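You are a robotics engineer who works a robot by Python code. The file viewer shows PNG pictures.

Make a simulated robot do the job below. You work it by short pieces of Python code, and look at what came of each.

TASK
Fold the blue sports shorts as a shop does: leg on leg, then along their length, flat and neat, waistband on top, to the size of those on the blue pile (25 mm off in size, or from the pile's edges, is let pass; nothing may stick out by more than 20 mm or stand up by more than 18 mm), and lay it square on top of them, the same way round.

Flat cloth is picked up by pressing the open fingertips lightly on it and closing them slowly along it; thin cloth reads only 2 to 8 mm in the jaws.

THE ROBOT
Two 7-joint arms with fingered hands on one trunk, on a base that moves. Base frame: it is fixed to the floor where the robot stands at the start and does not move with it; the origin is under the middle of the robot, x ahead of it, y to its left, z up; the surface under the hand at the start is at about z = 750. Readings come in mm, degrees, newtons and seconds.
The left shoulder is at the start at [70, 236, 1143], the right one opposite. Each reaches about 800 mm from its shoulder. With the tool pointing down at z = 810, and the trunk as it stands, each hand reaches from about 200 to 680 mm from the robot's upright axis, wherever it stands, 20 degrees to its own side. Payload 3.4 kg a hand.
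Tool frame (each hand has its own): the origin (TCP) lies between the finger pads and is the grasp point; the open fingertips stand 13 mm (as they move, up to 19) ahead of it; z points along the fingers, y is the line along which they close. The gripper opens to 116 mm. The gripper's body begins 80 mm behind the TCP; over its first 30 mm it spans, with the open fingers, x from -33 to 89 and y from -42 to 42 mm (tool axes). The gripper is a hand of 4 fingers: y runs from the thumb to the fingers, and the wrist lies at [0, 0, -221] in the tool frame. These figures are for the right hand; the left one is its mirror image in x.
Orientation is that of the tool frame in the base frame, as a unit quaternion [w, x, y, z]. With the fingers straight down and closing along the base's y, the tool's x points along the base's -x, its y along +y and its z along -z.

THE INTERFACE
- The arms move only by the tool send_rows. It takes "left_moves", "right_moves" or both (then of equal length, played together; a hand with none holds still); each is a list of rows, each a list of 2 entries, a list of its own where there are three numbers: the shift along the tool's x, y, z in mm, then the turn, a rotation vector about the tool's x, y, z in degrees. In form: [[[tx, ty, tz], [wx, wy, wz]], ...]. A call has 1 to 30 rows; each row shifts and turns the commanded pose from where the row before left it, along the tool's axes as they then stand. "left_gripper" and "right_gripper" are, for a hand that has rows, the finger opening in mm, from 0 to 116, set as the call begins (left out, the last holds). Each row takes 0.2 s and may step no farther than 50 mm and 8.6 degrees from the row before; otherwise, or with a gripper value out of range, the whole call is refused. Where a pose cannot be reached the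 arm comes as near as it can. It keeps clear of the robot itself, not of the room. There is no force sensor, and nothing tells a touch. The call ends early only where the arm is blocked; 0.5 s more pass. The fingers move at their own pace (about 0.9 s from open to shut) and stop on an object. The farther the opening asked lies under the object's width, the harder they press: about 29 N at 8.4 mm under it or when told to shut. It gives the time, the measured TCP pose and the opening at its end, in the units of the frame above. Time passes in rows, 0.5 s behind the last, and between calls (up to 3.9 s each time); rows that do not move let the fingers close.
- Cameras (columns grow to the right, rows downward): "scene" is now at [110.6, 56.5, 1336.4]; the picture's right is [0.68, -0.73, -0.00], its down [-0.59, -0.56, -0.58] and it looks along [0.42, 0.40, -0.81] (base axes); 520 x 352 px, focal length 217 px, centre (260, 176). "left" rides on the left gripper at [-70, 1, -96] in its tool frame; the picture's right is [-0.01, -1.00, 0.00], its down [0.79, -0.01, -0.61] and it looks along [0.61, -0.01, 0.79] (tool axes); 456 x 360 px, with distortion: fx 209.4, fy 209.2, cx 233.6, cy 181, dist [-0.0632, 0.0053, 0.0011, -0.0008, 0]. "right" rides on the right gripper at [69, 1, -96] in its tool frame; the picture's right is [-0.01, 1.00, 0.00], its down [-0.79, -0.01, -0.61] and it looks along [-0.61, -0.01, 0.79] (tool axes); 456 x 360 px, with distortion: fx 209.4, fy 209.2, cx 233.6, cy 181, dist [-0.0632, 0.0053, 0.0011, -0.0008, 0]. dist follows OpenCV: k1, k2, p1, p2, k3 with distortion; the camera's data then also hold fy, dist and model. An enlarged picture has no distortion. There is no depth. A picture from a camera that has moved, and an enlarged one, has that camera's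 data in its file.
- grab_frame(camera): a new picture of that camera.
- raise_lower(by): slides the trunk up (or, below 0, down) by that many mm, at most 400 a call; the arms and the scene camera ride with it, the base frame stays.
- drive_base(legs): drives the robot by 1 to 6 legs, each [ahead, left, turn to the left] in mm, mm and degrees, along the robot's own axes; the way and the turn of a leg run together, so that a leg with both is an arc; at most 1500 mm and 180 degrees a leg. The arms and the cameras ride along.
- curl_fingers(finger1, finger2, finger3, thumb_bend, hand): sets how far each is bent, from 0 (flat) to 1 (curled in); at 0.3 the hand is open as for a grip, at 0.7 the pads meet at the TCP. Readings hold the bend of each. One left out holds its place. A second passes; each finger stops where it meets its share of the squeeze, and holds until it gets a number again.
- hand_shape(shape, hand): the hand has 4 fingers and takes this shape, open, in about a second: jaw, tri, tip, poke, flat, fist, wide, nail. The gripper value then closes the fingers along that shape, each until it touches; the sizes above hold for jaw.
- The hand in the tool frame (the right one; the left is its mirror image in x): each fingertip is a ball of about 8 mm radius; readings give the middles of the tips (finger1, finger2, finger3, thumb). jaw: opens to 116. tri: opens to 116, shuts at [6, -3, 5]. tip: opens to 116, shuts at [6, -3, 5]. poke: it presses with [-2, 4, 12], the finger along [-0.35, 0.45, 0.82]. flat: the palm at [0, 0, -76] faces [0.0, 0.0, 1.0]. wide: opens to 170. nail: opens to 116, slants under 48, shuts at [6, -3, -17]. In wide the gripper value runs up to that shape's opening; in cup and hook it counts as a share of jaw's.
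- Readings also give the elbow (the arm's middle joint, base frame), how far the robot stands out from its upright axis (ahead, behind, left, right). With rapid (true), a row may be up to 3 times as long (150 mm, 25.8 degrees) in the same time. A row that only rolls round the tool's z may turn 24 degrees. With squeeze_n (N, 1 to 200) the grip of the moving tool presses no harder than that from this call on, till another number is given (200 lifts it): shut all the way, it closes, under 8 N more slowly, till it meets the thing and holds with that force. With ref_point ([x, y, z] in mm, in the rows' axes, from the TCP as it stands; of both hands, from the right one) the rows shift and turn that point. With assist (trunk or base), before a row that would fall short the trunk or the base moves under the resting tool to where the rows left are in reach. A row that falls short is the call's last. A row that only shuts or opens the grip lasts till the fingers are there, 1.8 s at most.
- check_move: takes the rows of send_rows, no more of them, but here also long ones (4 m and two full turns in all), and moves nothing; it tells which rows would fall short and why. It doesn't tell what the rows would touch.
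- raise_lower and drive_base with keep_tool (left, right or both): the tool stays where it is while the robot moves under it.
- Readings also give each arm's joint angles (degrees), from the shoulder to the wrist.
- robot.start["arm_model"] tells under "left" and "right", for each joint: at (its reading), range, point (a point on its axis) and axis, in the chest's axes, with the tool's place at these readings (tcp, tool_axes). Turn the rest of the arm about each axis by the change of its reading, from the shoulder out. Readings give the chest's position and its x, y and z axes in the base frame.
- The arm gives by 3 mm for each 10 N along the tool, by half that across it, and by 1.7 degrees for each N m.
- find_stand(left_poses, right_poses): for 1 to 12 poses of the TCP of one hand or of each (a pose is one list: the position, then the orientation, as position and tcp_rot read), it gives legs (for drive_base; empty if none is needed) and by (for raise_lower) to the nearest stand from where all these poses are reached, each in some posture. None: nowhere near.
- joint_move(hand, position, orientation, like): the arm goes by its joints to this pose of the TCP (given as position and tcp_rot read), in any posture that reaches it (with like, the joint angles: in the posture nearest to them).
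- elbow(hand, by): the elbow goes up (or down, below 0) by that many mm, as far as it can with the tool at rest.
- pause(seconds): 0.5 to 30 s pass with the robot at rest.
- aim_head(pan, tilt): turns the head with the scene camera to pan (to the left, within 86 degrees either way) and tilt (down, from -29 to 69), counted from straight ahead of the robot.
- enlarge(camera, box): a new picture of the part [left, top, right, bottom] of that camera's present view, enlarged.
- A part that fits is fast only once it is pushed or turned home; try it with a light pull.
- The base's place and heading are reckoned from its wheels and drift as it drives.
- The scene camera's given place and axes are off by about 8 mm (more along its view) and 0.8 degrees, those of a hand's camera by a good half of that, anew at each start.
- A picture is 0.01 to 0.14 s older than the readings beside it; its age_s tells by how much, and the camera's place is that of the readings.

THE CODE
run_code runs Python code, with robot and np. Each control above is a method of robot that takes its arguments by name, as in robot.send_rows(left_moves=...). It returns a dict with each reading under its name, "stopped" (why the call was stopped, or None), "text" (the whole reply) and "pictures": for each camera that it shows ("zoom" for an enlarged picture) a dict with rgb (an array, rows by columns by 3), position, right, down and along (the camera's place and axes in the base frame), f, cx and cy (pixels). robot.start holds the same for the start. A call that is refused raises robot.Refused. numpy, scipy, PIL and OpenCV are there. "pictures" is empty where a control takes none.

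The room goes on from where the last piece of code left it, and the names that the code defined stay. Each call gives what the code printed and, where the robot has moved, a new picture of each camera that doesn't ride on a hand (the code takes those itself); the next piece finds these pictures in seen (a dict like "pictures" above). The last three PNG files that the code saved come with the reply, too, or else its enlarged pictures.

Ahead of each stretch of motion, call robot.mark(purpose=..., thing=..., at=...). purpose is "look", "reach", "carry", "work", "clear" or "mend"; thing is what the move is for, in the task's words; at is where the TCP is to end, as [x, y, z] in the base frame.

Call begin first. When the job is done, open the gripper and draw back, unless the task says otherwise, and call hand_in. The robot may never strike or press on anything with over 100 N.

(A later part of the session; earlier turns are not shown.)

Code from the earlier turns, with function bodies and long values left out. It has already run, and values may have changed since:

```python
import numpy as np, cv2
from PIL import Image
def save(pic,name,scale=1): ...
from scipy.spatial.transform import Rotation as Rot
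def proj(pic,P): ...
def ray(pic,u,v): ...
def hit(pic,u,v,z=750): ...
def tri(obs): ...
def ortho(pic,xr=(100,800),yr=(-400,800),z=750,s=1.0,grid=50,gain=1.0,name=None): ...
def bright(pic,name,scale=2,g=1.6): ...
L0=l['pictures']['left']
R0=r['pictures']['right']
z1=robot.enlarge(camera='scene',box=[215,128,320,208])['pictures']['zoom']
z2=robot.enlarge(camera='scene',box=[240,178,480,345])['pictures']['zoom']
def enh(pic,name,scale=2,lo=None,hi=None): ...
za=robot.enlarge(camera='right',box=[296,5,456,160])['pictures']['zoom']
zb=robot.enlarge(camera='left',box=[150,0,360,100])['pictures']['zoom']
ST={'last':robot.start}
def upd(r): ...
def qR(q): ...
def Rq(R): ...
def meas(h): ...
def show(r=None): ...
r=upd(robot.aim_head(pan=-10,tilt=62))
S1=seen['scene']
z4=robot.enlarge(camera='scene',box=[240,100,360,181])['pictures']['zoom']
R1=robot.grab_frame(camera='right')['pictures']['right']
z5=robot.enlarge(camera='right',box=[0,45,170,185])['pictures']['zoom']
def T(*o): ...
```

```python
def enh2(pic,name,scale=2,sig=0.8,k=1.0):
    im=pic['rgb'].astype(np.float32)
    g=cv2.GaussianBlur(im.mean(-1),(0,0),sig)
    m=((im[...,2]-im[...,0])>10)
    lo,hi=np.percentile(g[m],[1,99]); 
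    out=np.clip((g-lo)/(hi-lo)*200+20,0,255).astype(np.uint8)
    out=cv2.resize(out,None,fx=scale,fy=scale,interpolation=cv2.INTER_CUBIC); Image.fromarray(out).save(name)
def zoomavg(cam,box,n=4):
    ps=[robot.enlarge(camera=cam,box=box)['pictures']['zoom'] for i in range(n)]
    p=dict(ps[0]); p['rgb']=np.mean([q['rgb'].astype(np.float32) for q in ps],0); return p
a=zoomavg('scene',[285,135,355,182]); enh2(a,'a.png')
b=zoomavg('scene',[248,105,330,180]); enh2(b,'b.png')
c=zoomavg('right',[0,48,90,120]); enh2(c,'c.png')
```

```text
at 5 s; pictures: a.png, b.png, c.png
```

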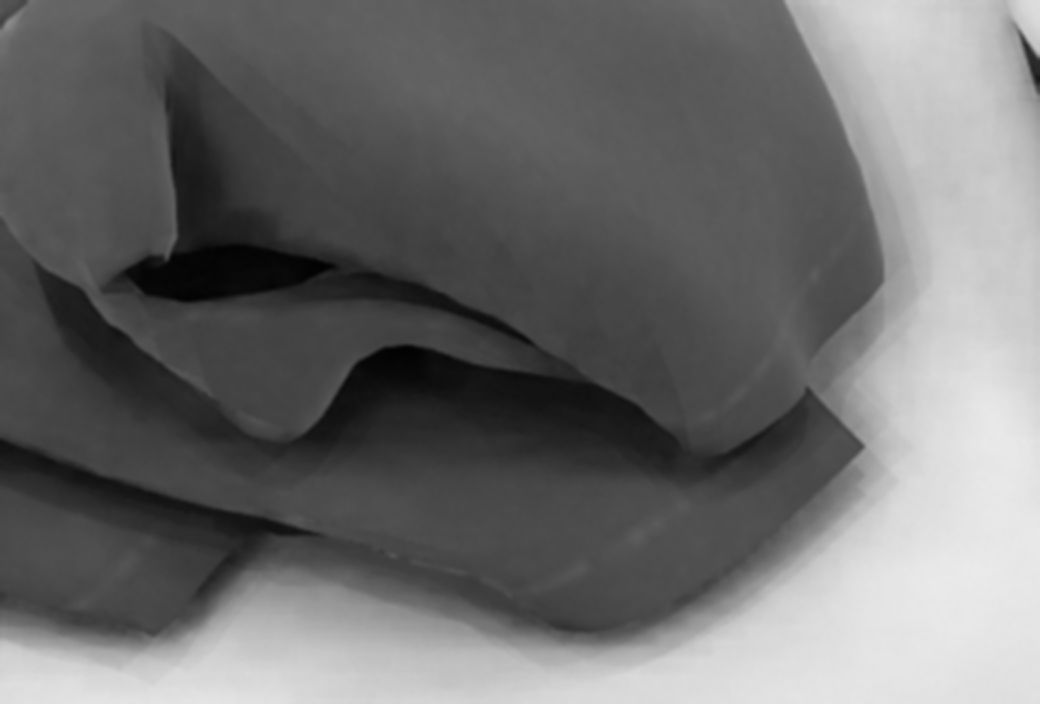

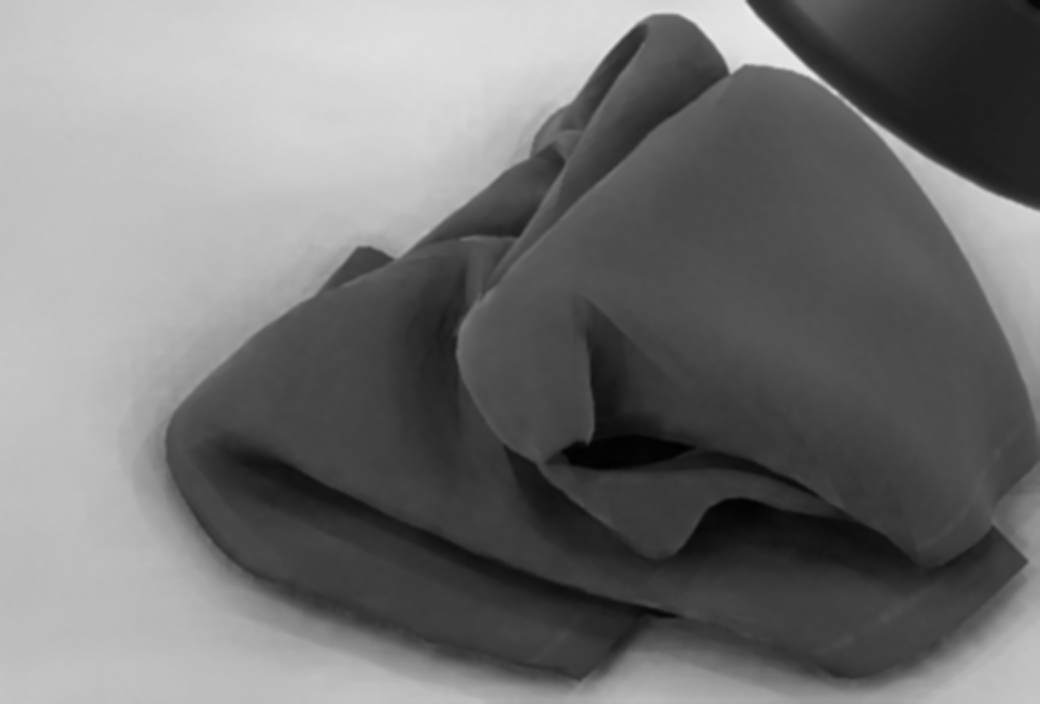

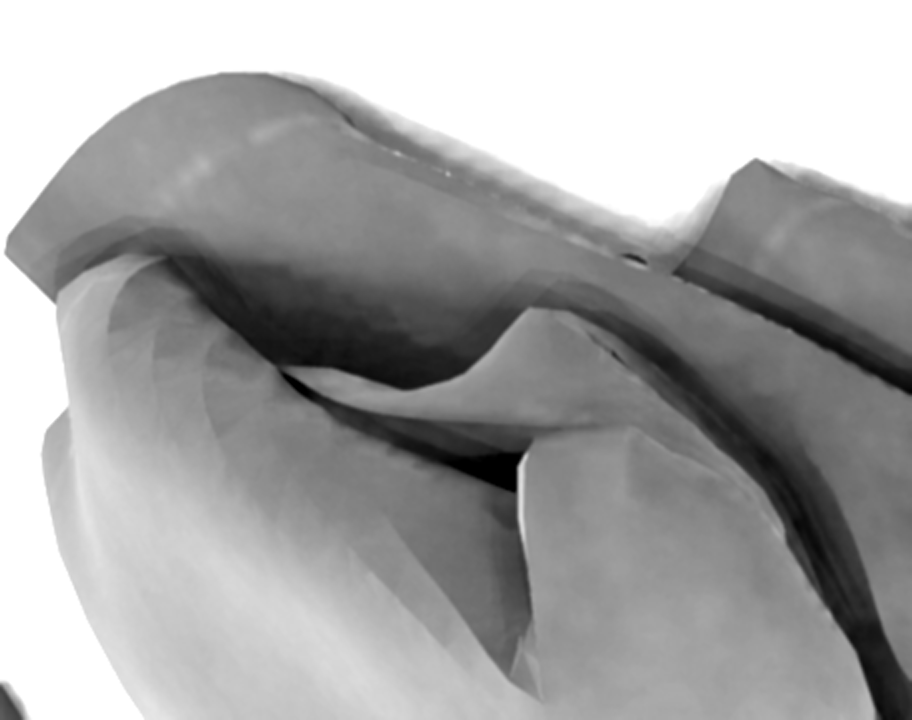

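```python
a=zoomavg('scene',[260,112,310,146],6); enh2(a,'a.png')
c=zoomavg('right',[60,105,160,185],6); enh2(c,'c.png')
print('corner',T((z4,275,272,2),(z5,812,540,2.2)))
print('loop',T((z4,550,60,2),(z5,420,765,2.2),(z1,712,84,2)))
```

```text
corner (array([506. , 449.9, 761. ]), array([12.8, 12.8]))
loop (array([558.4, 341.8, 831. ]), array([3.4, 7.6, 5.8]))
at 5 s; pictures: a.png, c.png
```

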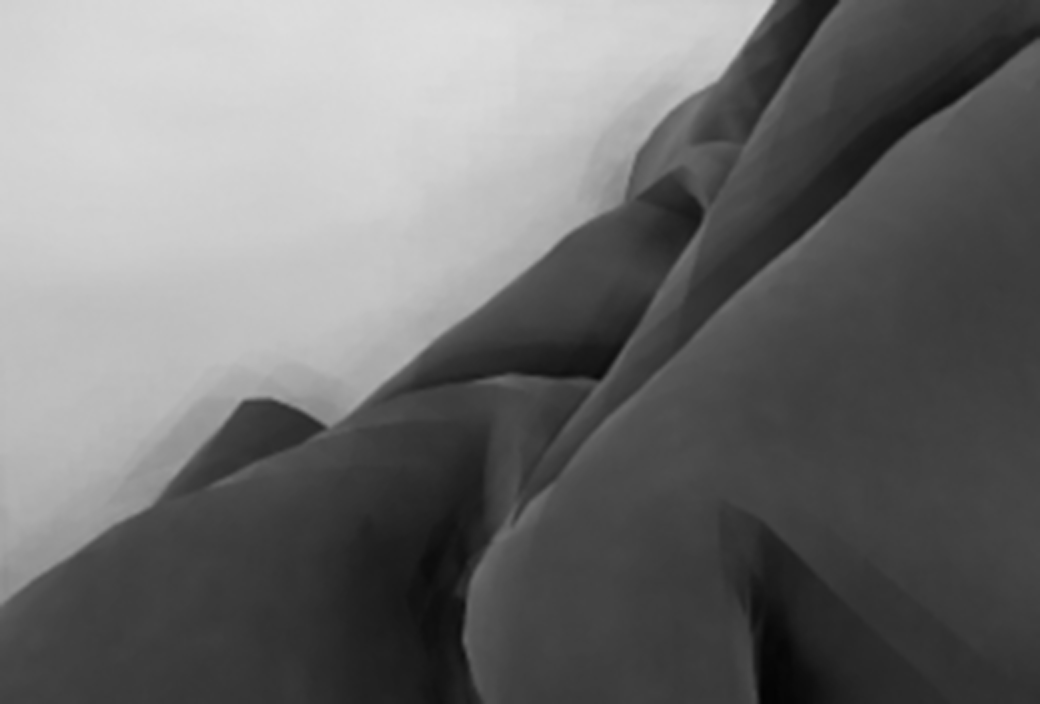

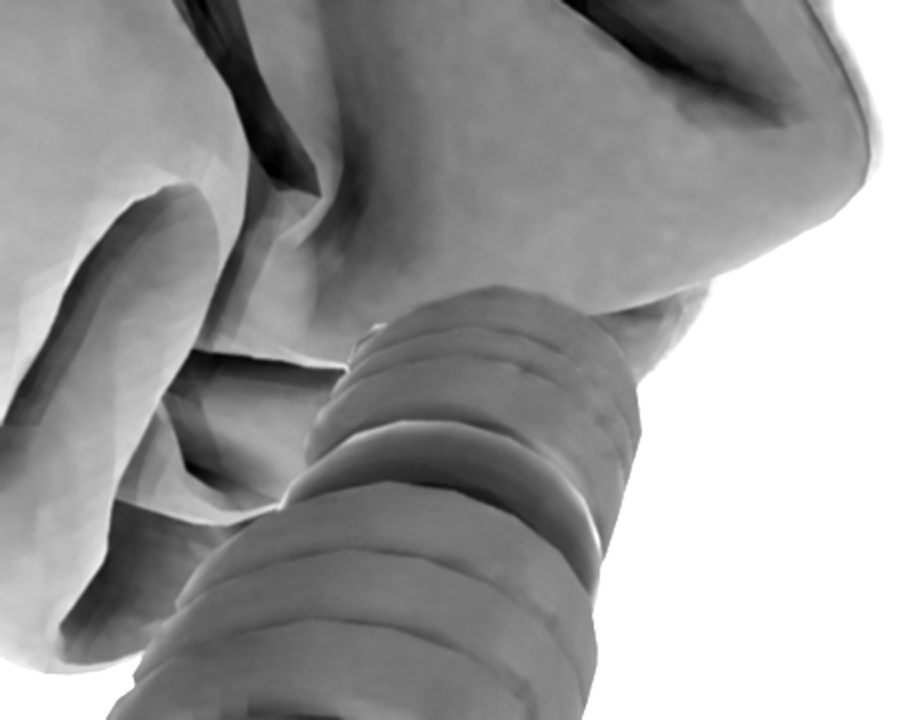

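```python
from scipy.spatial.transform import Slerp
D0=Rot.from_matrix(np.array([[-1,0,0],[0,1,0],[0,0,-1.]]))
def Rz(a): return Rot.from_euler('z',a,degrees=True)
def down(yaw,tilt=0,taz=None):
    """tool down, turned by yaw about vertical; then fingers leaned by tilt toward azimuth taz"""
    R=Rz(yaw)*D0
    if tilt:
        a=np.radians(yaw if taz is None else taz); ax=np.array([np.sin(a),-np.cos(a),0])
        R=Rot.from_rotvec(ax*np.radians(tilt))*R
    return R
CMD={}
def sync(h=None):
    for k in ([h] if h else ['left','right']): CMD[k]=meas(k)
sync()
def densify(start,wps,smooth=True):
    P=[np.array(start[0],float)]+[np.array(w[0],float) for w in wps]; Rs=[start[1]]+[w[1] for w in wps]
    return P,Rs
def path(h,wps,step=40,astep=7.5,n=None,rnd=0):
    """sample a polyline of (p,R) evenly; rnd = corner rounding passes"""
    P,Rs=densify(CMD[h],wps)
    c=[0]
    for i in range(1,len(P)):
        c.append(c[-1]+max(np.linalg.norm(P[i]-P[i-1])/step,np.degrees((Rs[i-1].inv()*Rs[i]).magnitude())/astep,1e-3))
    c=np.array(c); N=n or max(1,int(np.ceil(c[-1]-1e-6)))
    t=np.clip(np.linspace(0,c[-1],N+1),0,c[-1])
    Q=np.stack([np.interp(t,c,np.array(P)[:,k]) for k in range(3)],1)
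    for _ in range(rnd):
        Q[1:-1]=0.25*Q[:-2]+0.5*Q[1:-1]+0.25*Q[2:]
    RR=Slerp(c,Rot.concatenate(Rs))(t)
    return [(Q[i],RR[i]) for i in range(1,N+1)]
def rows(start,ps):
    p,R=start;out=[]
    for q,S in ps:
        out.append([[round(float(x),3) for x in R.inv().apply(np.array(q)-p)],[round(float(x),3) for x in (R.inv()*S).as_rotvec(degrees=True)]]);p,R=np.array(q,float),S
    return out
def check(left=None,right=None):
    kw={}
    for h,ps in(('left',left),('right',right)):
        if ps: kw[h+'_moves']=rows(CMD[h],ps)
    r=robot.check_move(**kw); print(r['text']); return r
def send(left=None,right=None,lg=None,rg=None,quiet=False,**kw):
    n=max(len(left or []),len(right or []))
    PS={}
    for h,ps,g in(('left',left,lg),('right',right,rg)):
        if ps is None and g is not None: ps=[CMD[h]]
        if ps: PS[h]=list(ps)+[ps[-1]]*(max(n,1)-len(ps))
    n=max(n,1)
    for i in range(0,n,30):
        a=dict(kw)
        for h,g in(('left',lg),('right',rg)):
            if h in PS:
                a[h+'_moves']=rows(CMD[h],PS[h][i:i+30])
                if g is not None and i==0: a[h+'_gripper']=g
        r=upd(robot.send_rows(**a))
        for h in PS: CMD[h]=(np.array(PS[h][i:i+30][-1][0],float),PS[h][i:i+30][-1][1])
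        if r['stopped']:
            print('STOPPED',r['text']); 
            for h in PS: sync(h)
            return r
    if not quiet:
        for h in PS:
            p,R=meas(h); print(h,'at',p,'err',np.round(p-CMD[h][0],1),'ang %.1f'%np.degrees((R.inv()*CMD[h][1]).magnitude()),'gap',r[h+'_finger_gap'],'tipz',[t[2] for t in r[h+'_fingertips']],'q',r[h+'_joint angles'])
    return r
def both(lw,rw,step=40,astep=7.5,rnd=0):
    n=max(len(path('left',lw,step,astep)),len(path('right',rw,step,astep)))
    return path('left',lw,step,astep,n,rnd),path('right',rw,step,astep,n,rnd)
def grab(c): return robot.grab_frame(camera=c)['pictures'][c]
def zoom(c,box): return robot.enlarge(camera=c,box=[int(x) for x in box])['pictures']['zoom']
ps=path('right',[([372,412,900],down(-23))])
check(right=ps)
robot.mark(purpose='reach',thing='blue sports shorts',at=[375,412,763])
r=send(right=ps,rg=64); print(r['right_fingertips'],r['right_elbow'])
R2=grab('right'); bright(R2,'r.png')
ortho(R2,xr=(250,600),yr=(200,600),s=2,grid=50,gain=1.7,name='o.png')
```

```text
every row is in reach
right fingertips at the last pose, as now bent (base frame): [[379.0, 479.0, 895.0], [414.0, 464.0, 895.0], [363.0, 342.0, 895.0], [328.0, 357.0, 895.0]]
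right at [371.3 411.1 899.5] err [-0.7 -0.9 -0.5] ang 0.3 gap 64.2 tipz [5.2, 5.3, 4.9, 5.4] q [77.9, 45.0, -80.9, 113.7, 82.4, -93.9, 8.7]
[[19.6, 40.9, 5.2], [-19.0, 40.0, 5.3], [-18.6, -39.6, 4.9], [19.5, -40.1, 5.4]] [268.0, 122.9, 1105.0]
at 8 s; pictures: scene, r.png, o.png
```

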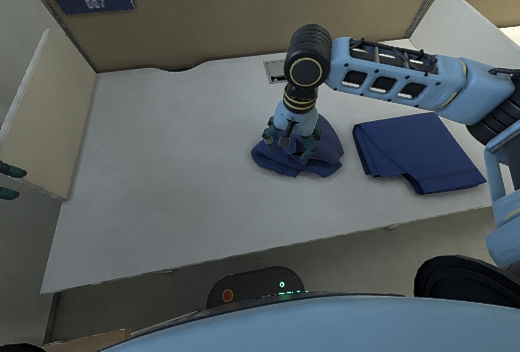

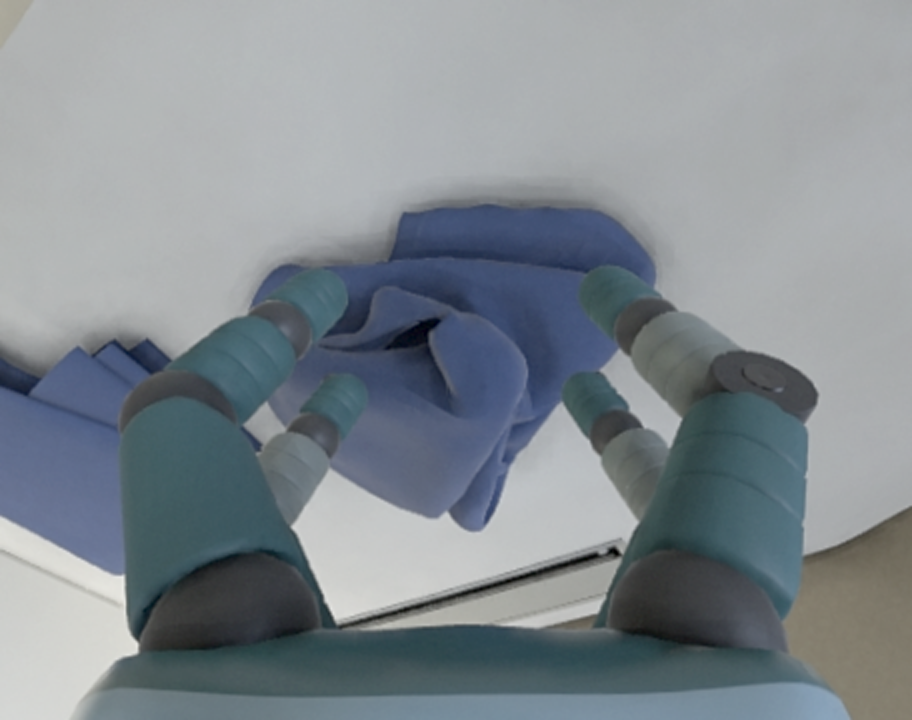

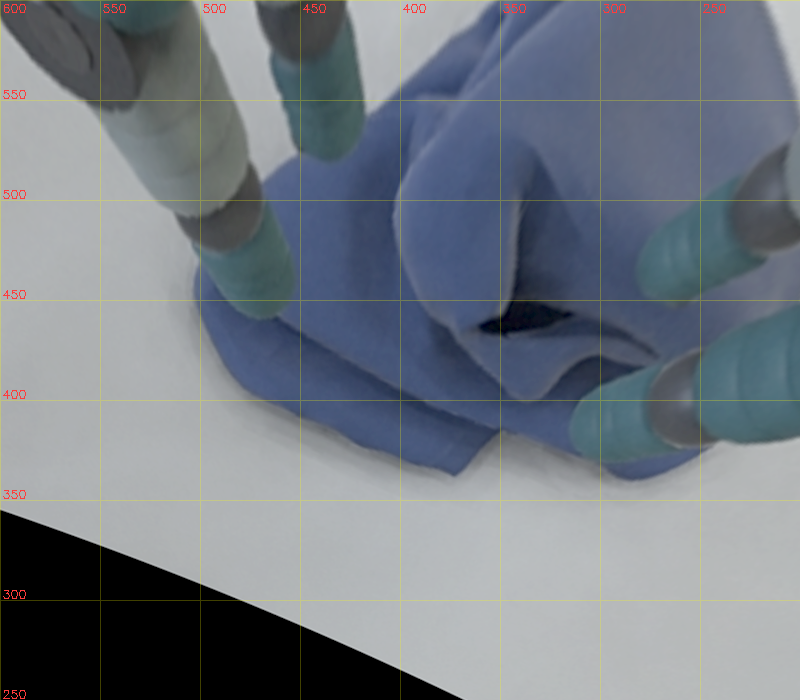

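```python
Rg=down(-23)
send(right=path('right',[([379,419,800],Rg)],step=40)+[([380,419,778],Rg),([380,419,767],Rg)])
print(ST['last']['right_fingertips'])
send(right=[([380,419,762],Rg)]); print(ST['last']['right_fingertips'], ST['last']['right_bend'])
R3=grab('right'); bright(R3,'r.png')
```

```text
right at [378.5 418.3 768. ] err [-1.5 -0.7  1. ] ang 0.2 gap 64.5 tipz [5.2, 5.3, 4.9, 5.4] q [67.2, 40.5, -90.4, 103.5, 69.3, -79.4, 6.0]
[[19.6, 40.9, 5.2], [-19.0, 40.0, 5.3], [-18.6, -39.6, 4.9], [19.5, -40.1, 5.4]]
right at [379.1 418.5 765.2] err [-0.9 -0.5  3.2] ang 0.3 gap 64.2 tipz [5.2, 5.3, 4.9, 5.4] q [66.9, 40.4, -90.5, 103.1, 68.8, -78.8, 6.0]
[[19.6, 40.9, 5.2], [-19.0, 40.0, 5.3], [-18.6, -39.6, 4.9], [19.5, -40.1, 5.4]] [0.48, 0.48, 0.48, 0.48]
at 10 s; pictures: scene, r.png
```

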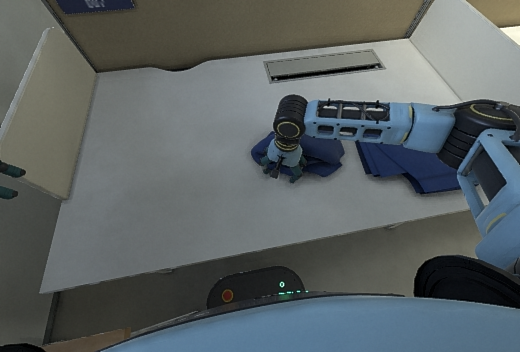

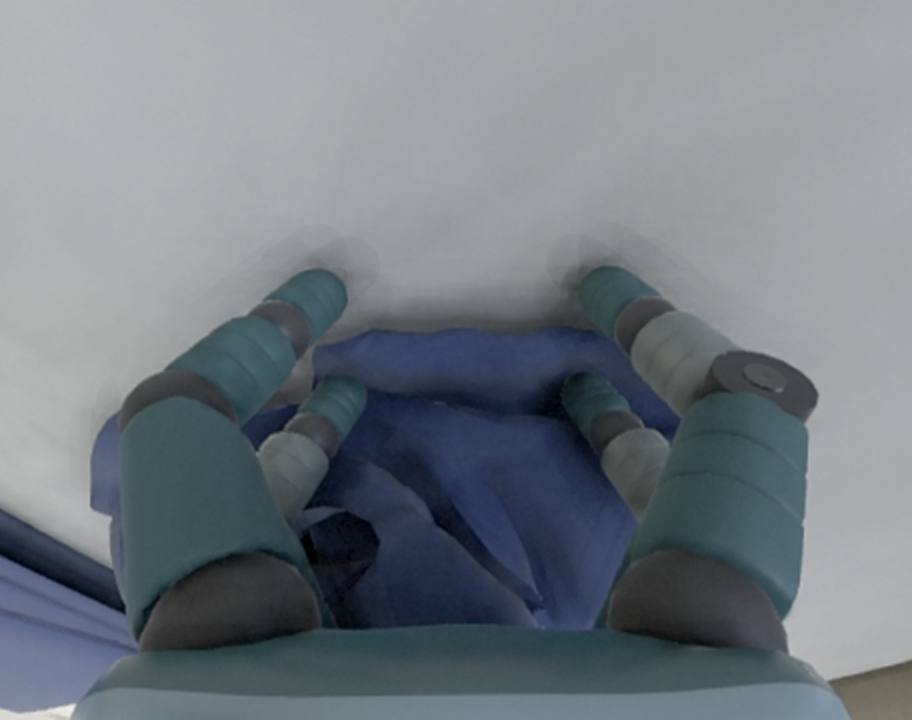

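```python
send(right=[CMD['right']]*2,rg=40)
send(right=[CMD['right']]*2,rg=18)
send(right=[CMD['right']]*3,rg=0); print(ST['last']['right_fingertips'])
R3=grab('right'); bright(R3,'r0.png')
robot.mark(purpose='work',thing='blue sports shorts',at=[370,440,860])
send(right=[([380,419,772],Rg),([378,421,790],Rg),([374,428,820],Rg),([370,440,860],Rg)]); print(ST['last']['right_fingertips'])
R3=grab('right'); bright(R3,'r.png')
```

```text
right at [379.5 418.3 765.2] err [-0.5 -0.7  3.2] ang 0.5 gap 39.4 tipz [3.4, 3.9, 4.9, 4.1] q [66.9, 40.4, -90.5, 103.2, 68.7, -78.8, 6.0]
right at [379.6 418.1 764.1] err [-0.4 -0.9  2.1] ang 0.3 gap 15.2 tipz [-0.1, 1.1, 2.8, 1.4] q [66.8, 40.3, -90.6, 103.1, 68.7, -78.8, 6.0]
right at [379.9 418.9 765.7] err [-0.1 -0.1  3.7] ang 0.4 gap 0.0 tipz [6.0, 4.0, 3.5, 4.8] q [66.9, 40.4, -90.4, 103.1, 68.8, -78.8, 5.9]
[[19.0, 6.8, 6.0], [-18.5, 9.8, 4.0], [-18.8, -10.1, 3.5], [18.4, -2.8, 4.8]]
right at [369.4 438.6 860.4] err [-0.6 -1.4  0.4] ang 0.3 gap 0.0 tipz [6.0, 2.7, 3.3, 4.8] q [75.5, 39.7, -84.8, 110.3, 78.1, -89.7, 11.1]
[[19.0, 6.8, 6.0], [-18.8, 7.7, 2.7], [-18.8, -8.7, 3.3], [18.4, -2.8, 4.8]]
at 16 s; pictures: scene, r0.png, r.png
```

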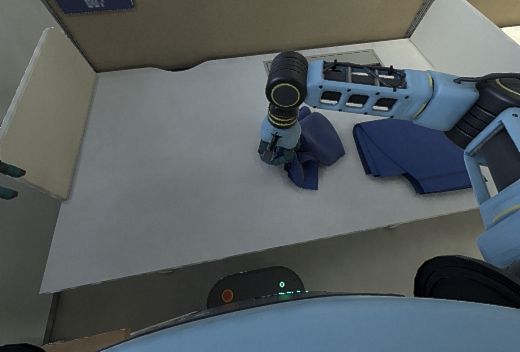

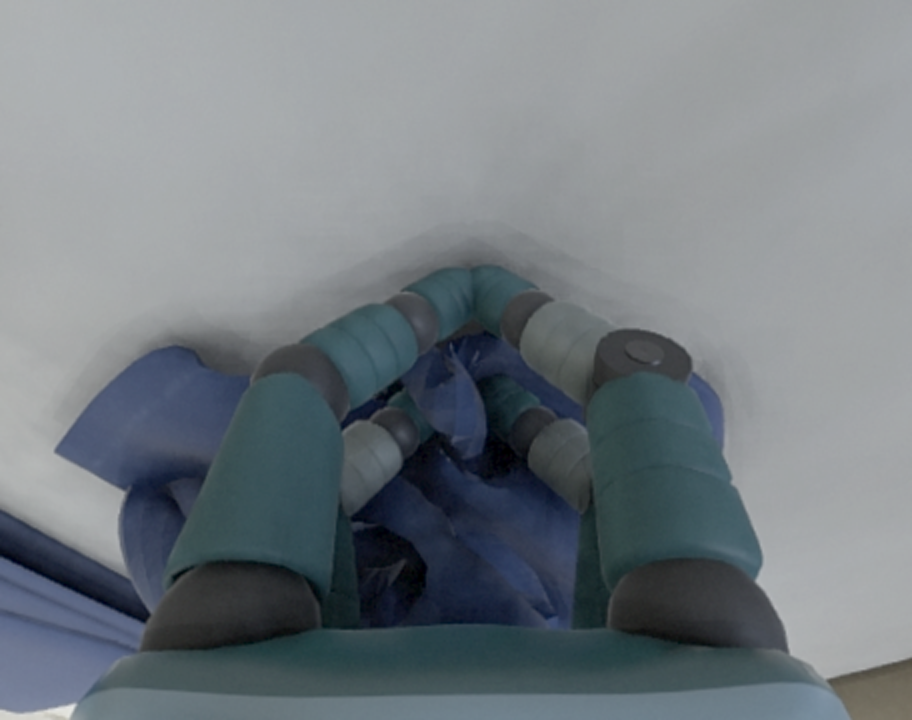

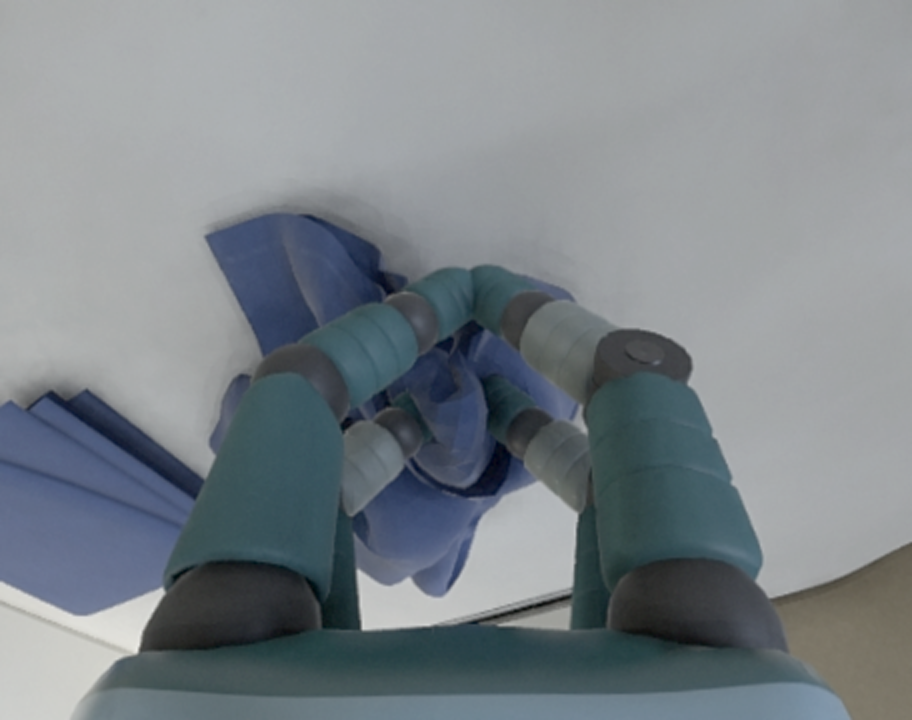

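```python
TH=8.0
def W(u,v,z): 
    a=np.radians(TH); return np.array([u*np.cos(a)-v*np.sin(a),u*np.sin(a)+v*np.cos(a),z])
def UV(p):
    a=np.radians(TH); p=np.asarray(p); return np.round(np.array([p[0]*np.cos(a)+p[1]*np.sin(a),-p[0]*np.sin(a)+p[1]*np.cos(a),p[2]]),1)
ps=path('right',[(W(470,440,1050),down(-10,30,30)),(W(510,490,1250),down(5,62,35)),(W(510,500,1440),down(20,88,38))],step=35,rnd=2)
print(len(ps)); c=check(right=ps)
```

```text
18
every row is in reach
right fingertips at the last pose, as now bent (base frame): [[431.0, 576.0, 1424.0], [436.0, 567.0, 1461.0], [446.0, 554.0, 1456.0], [435.0, 569.0, 1422.0]]
at 16 s; pictures: scene
```

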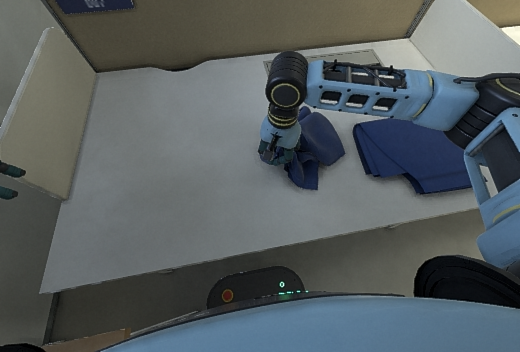

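```python
robot.mark(purpose='work',thing='blue sports shorts',at=list(W(510,500,1440)))
send(right=ps)
upd(robot.aim_head(pan=0,tilt=30)); show()
S2=grab('scene'); bright(S2,'s.png',2.5,1.6)
```

```text
right at [ 434.6  564.3 1440.4] err [-0.9 -1.8  0.4] ang 0.3 gap 0.0 tipz [6.0, 3.0, 2.7, 4.8] q [114.7, 29.3, -57.9, 101.7, 56.0, -67.4, -20.9]
t 22.6 stopped None base [-64.9, 492.8, 8.3] chest [-64.1, 491.0, 1143.9]
left [217.4, 930.6, 1025.2] [-0.002, -0.069, 0.998, -0.003] gap 115.9 q [-5.9, 81.2, 30.8, 121.7, 95.9, -115.6, 120.1] elb [-48.0, 1006.0, 1114.0]
right [434.3, 564.1, 1440.4] [0.612, -0.124, 0.709, 0.327] gap 0.0 q [114.7, 29.4, -57.9, 101.7, 56.0, -67.4, -20.9] elb [270.9, 185.0, 1262.0]
at 23 s; pictures: scene, s.png
```

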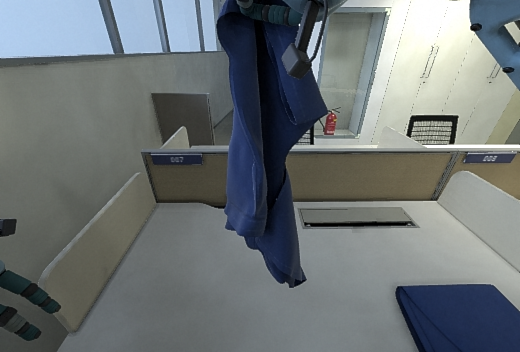

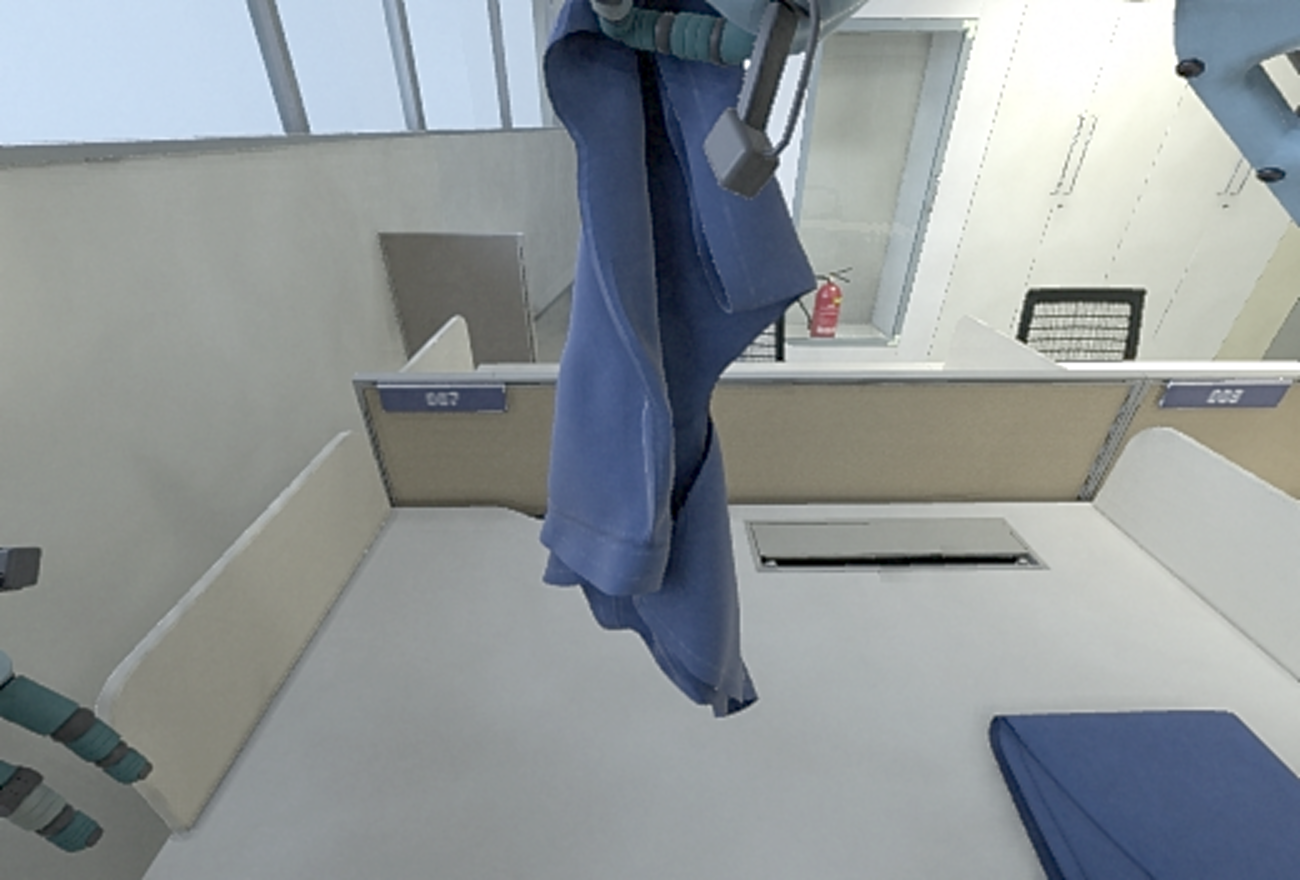

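```python
za=zoomavg('scene',[180,150,360,300],3); bright(za,'a.png',2.2,1.7)
zb=zoomavg('scene',[160,0,400,170],3); bright(zb,'b.png',2.2,1.7)
R4=grab('right'); bright(R4,'r.png')
```

```text
at 30 s; pictures: a.png, b.png, r.png
```

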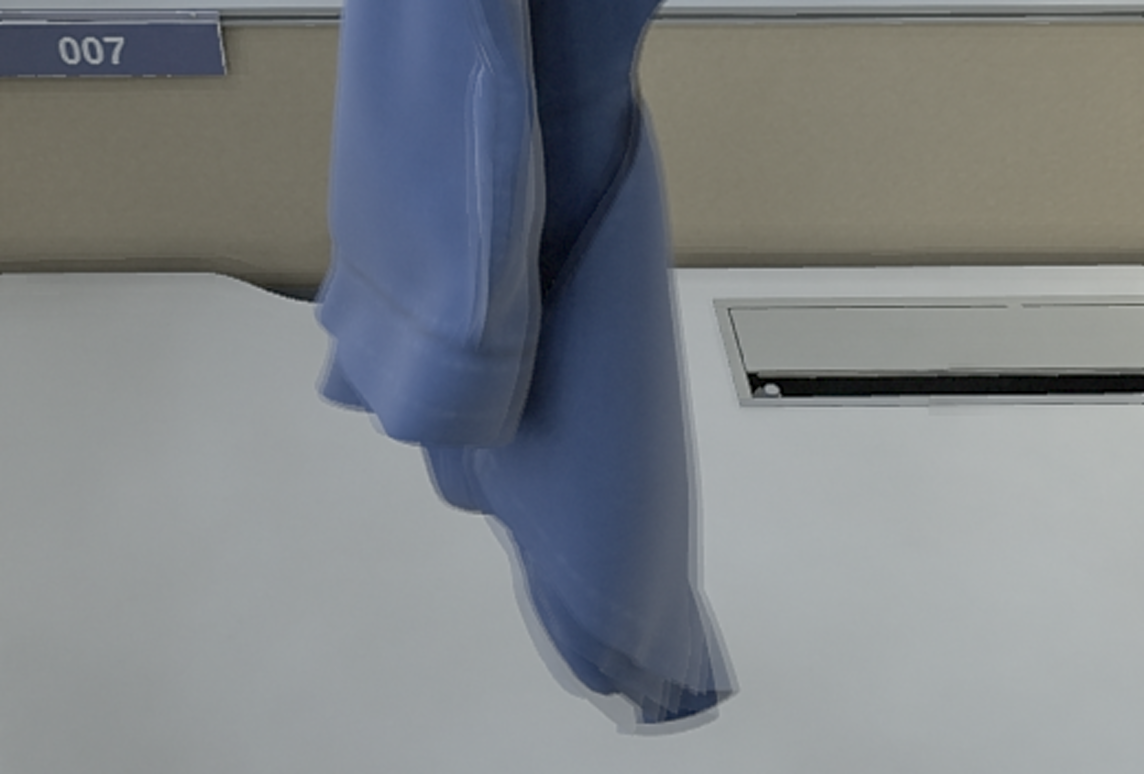

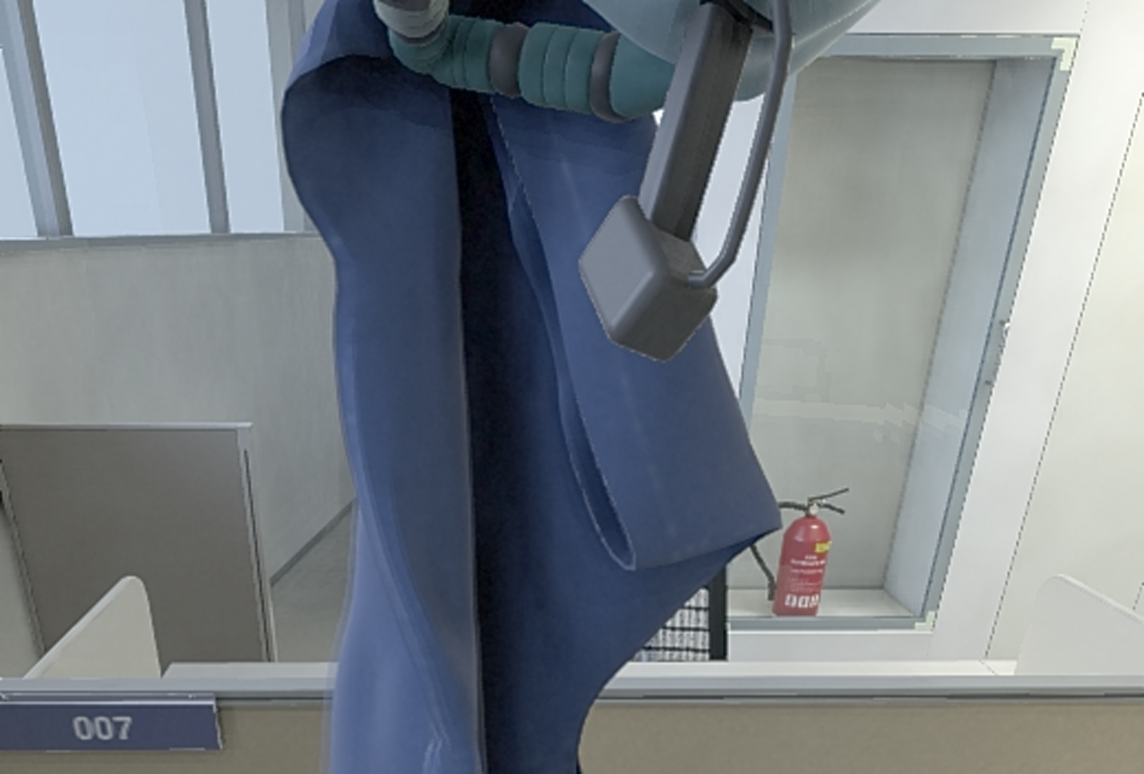

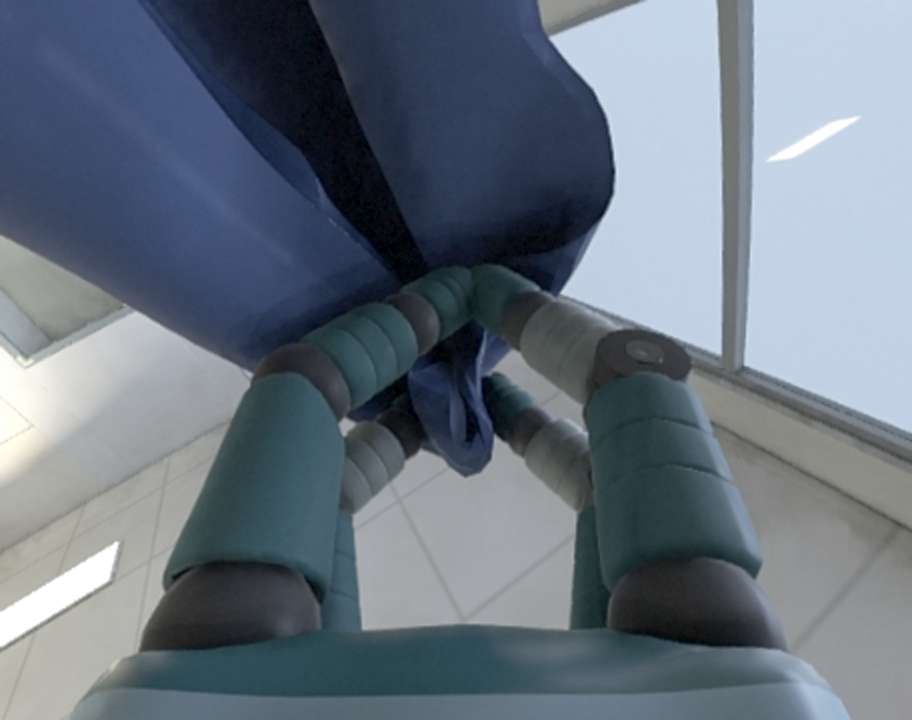

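```python
za=zoom('scene',[200,170,320,300]); bright(za,'a.png',2.6,1.9)
zb=zoom('scene',[205,190,295,260]); bright(zb,'b.png',2.2,1.9)
print(za['rgb'].shape)
L1=grab('left'); bright(L1,'l.png')
```

```text
(352, 520, 3)
at 31 s; pictures: a.png, b.png, l.png
```

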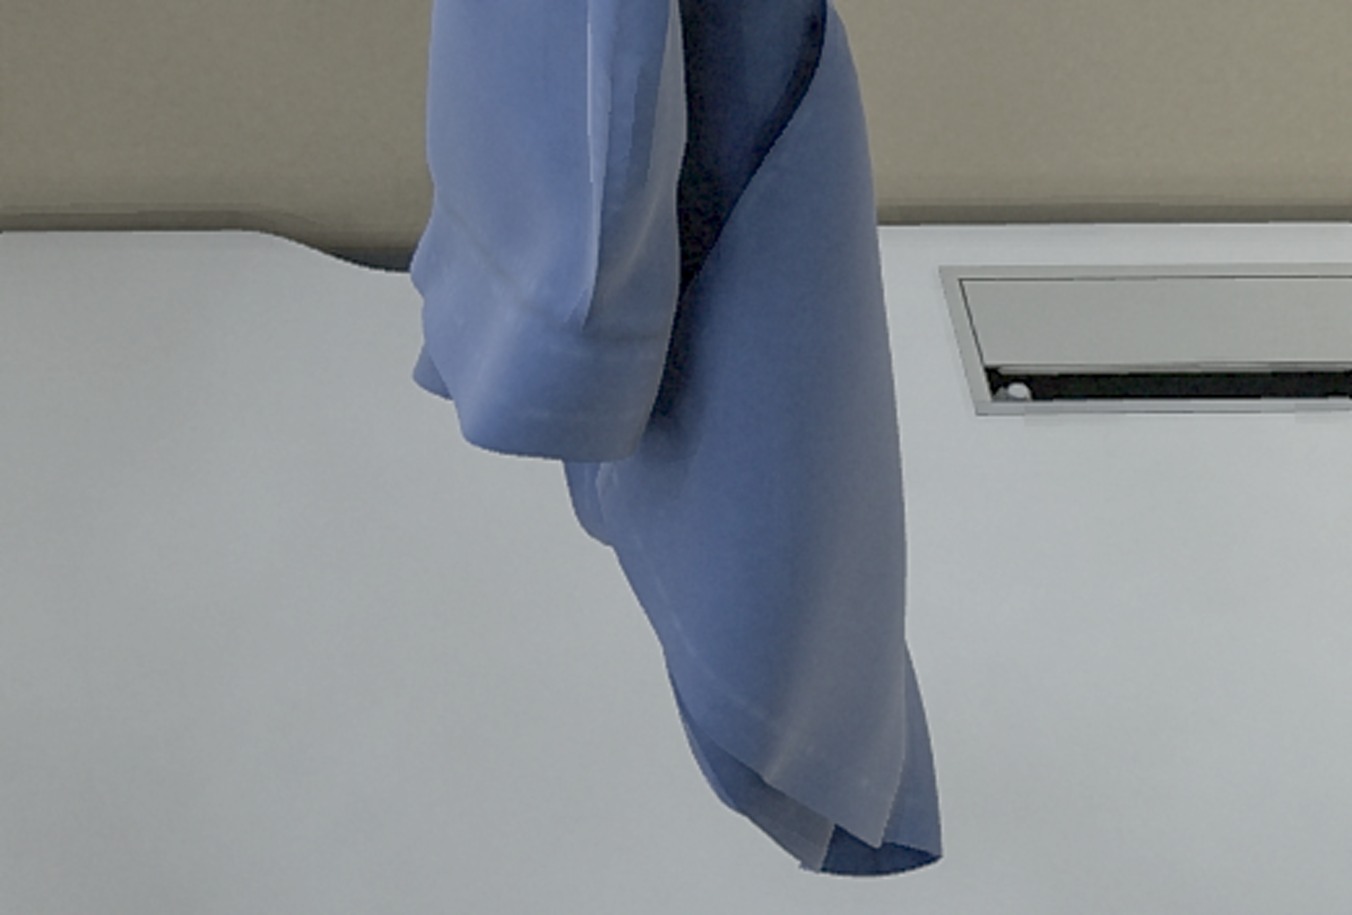

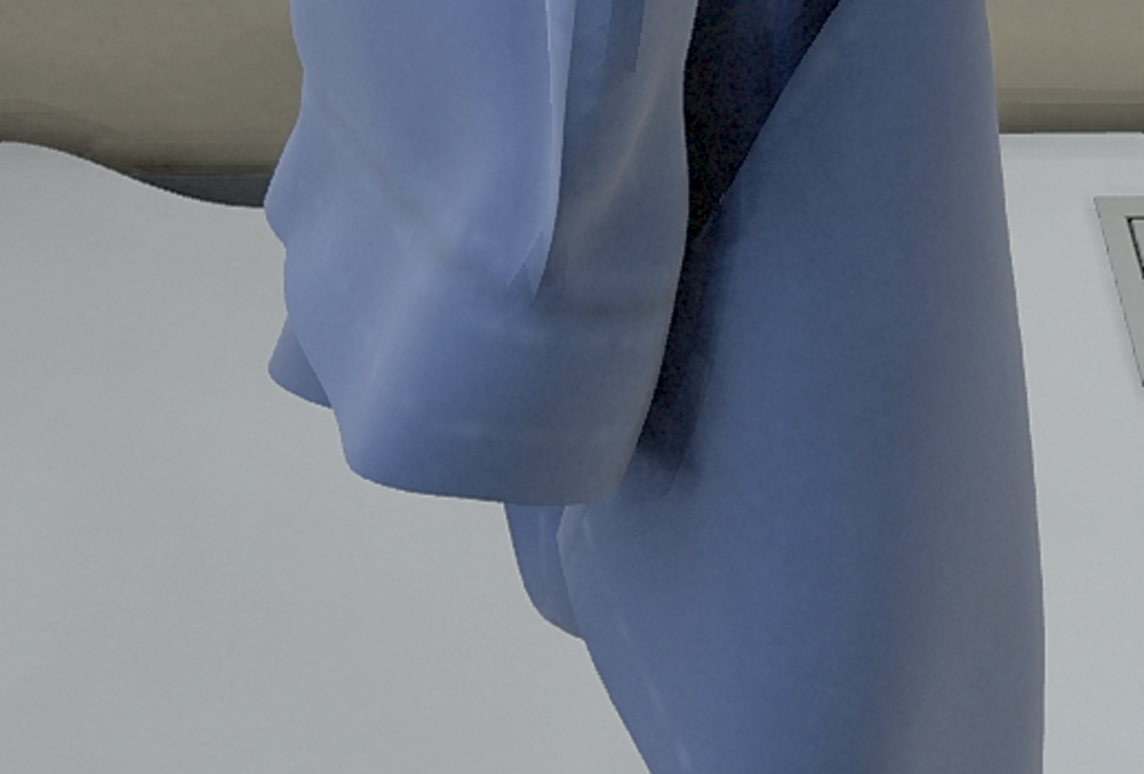

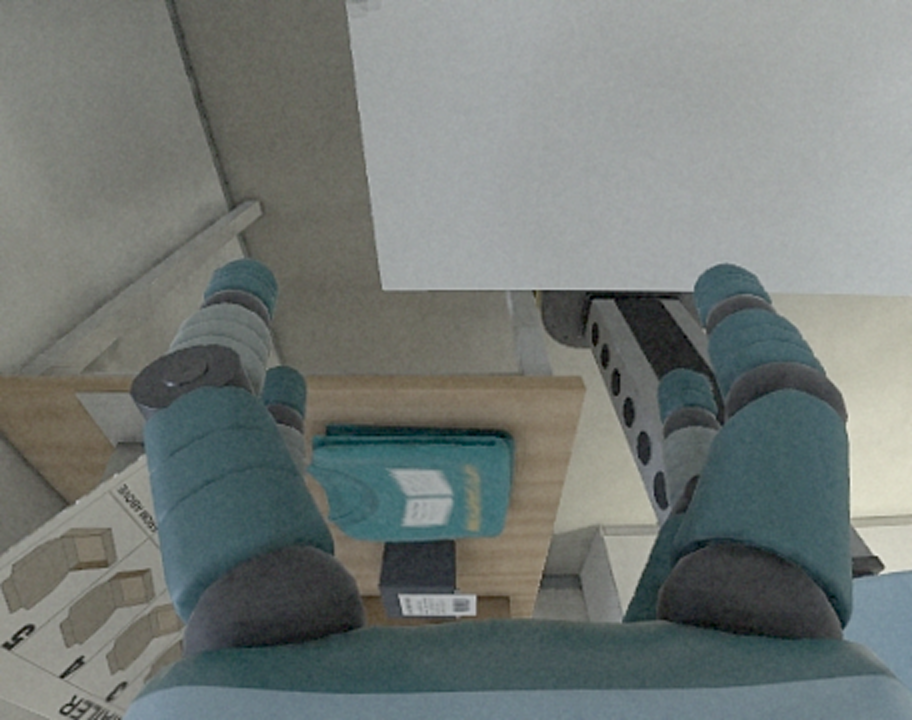

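```python
print('shirt corner',T((L1,503,433,2),(L0,150,488,2)))
print('box',T((L1,455,541,2),(L0,162,573,2)))
ortho(L1,xr=(-700,400),yr=(300,1600),s=0.8,grid=100,name='o.png')
for u,v in[(583,378),(0,373),(540,590),(383,290)]: print(UV(hit(L1,u/2,v/2,750)))
o,d=ray(zb,510/2.2,500/2.2); print(o,d)
for z in(1050,1000,975,950,925): print(UV(hit(zb,510/2.2,500/2.2,z)))
```

```text
shirt corner (array([-77.6, 841.7, 777.2]), array([0.6, 0.6]))
box (array([-244.3,  877.3,  823.5]), array([2.2, 2.2]))
[104.7 753.1 750. ]
[ 108.6 1463.5  750. ]
[-450.4  736.8  750. ]
[217.5 972.1 750. ]
[  84.4  512.5 1375.5] [ 0.68421989  0.16693965 -0.70991147]
[ 476.2  527.9 1050. ]
[ 525.6  532.8 1000. ]
[550.3 535.3 975. ]
[574.9 537.8 950. ]
[599.6 540.2 925. ]
at 31 s; pictures: o.png
```

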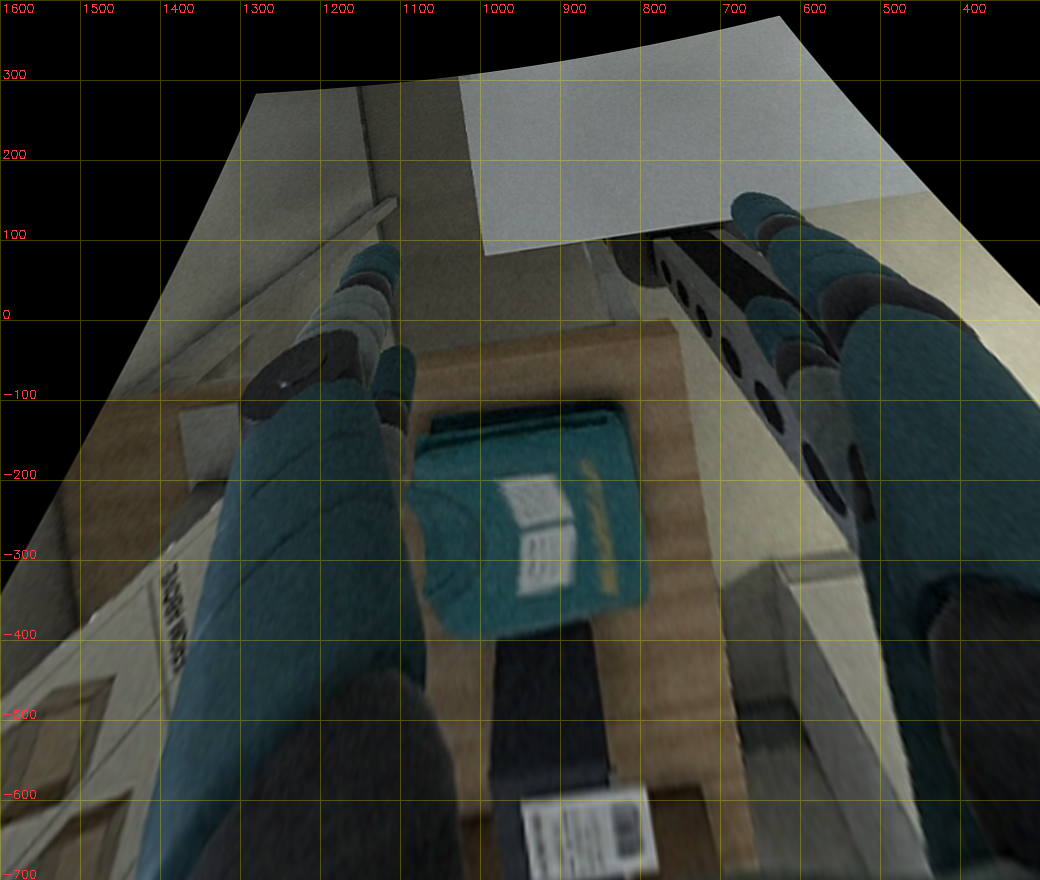

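```python
def point(az,tilt,roll=0):
    """fingers toward azimuth az (desk frame), tilt from straight down; roll about the fingers"""
    return down(TH+az,tilt)*Rot.from_euler('z',roll,degrees=True)
Rp=point(-25,72)
ps=path('left',[(W(400,740,1030),point(-15,35)),(W(430,585,1040),Rp)],step=35,rnd=2)
c=check(left=ps); print(len(ps))
c2=check(left=ps+[(W(540,535,1005),Rp)])
```

```text
left hand would fall short: row 5, 6, 7, 8, 9, 10, 11 (row 5: joint 4 at its end (1 is at the shoulder); short by 10.0 mm and 3.0 degrees; the last pose is in reach with the trunk moved by 150.0 mm; with assist the robot looks for a place from which the rows are in reach)
left fingertips at the last pose, as now bent (base frame): [[373.0, 698.0, 1057.0], [362.0, 701.0, 1021.0], [323.0, 575.0, 1021.0], [334.0, 572.0, 1057.0]]
11
left hand would fall short: row 5, 6, 7, 8, 9, 10, 11, 12 (row 5: joint 4 at its end (1 is at the shoulder); short by 10.0 mm and 3.0 degrees; another posture of the arm reaches the last pose; with assist the robot looks for a place from which the rows are in reach)
left fingertips at the last pose, as now bent (base frame): [[489.0, 664.0, 1022.0], [477.0, 667.0, 986.0], [439.0, 541.0, 986.0], [450.0, 538.0, 1022.0]]
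at 31 s; pictures: scene
```

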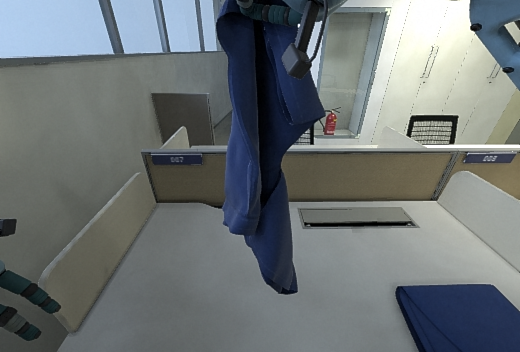

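```python
robot.mark(purpose='reach',thing='waistband of the blue sports shorts',at=list(W(535,535,1005)))
r=upd(robot.raise_lower(by=230,keep_tool='both')); show(); sync()
ps=path('left',[(W(400,740,1030),point(-15,35)),(W(420,575,1045),point(-20,68))],step=35,rnd=2)
c=check(left=ps+[(W(540,535,1005),point(-20,72))])
```

```text
t 35.1 stopped None base [-64.9, 492.8, 8.3] chest [-63.7, 491.0, 1370.4]
left [217.4, 930.1, 1024.3] [-0.002, -0.07, 0.998, -0.003] gap 115.9 q [-23.3, 63.5, 12.5, 120.1, 63.0, -91.5, 111.4] elb [-86.0, 975.0, 1253.0]
right [434.3, 563.7, 1439.4] [0.612, -0.124, 0.709, 0.327] gap 0.0 q [87.9, 43.1, -71.4, 133.1, 20.3, -62.5, 1.8] elb [276.0, 131.0, 1372.0]
every row is in reach
left fingertips at the last pose, as now bent (base frame): [[482.0, 666.0, 1023.0], [471.0, 669.0, 987.0], [443.0, 540.0, 986.0], [455.0, 537.0, 1023.0]]
at 36 s; pictures: scene
```

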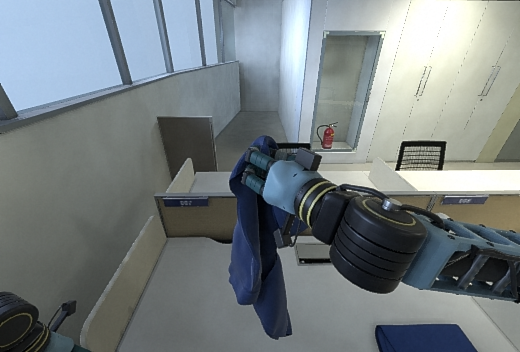

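```python
send(left=ps)
upd(robot.aim_head(pan=0,tilt=55))
L2=grab('left'); bright(L2,'l.png',2.4)
S3=grab('scene'); uv=proj(S3,W(535,535,1000)); print(uv)
zs=zoom('scene',[uv[0]-60,uv[1]-45,uv[0]+60,uv[1]+45]); bright(zs,'a.png',2.2,1.9)
```

```text
left at [ 335.4  627.  1045.6] err [-0.5 -0.9  0.6] ang 0.5 gap 115.9 tipz [5.0, 5.3, 5.5, 5.0] q [-28.3, 20.2, -27.6, 129.2, -23.3, -30.5, 117.9]
[247.48601591 173.67142142]
at 40 s; pictures: scene, l.png, a.png
```

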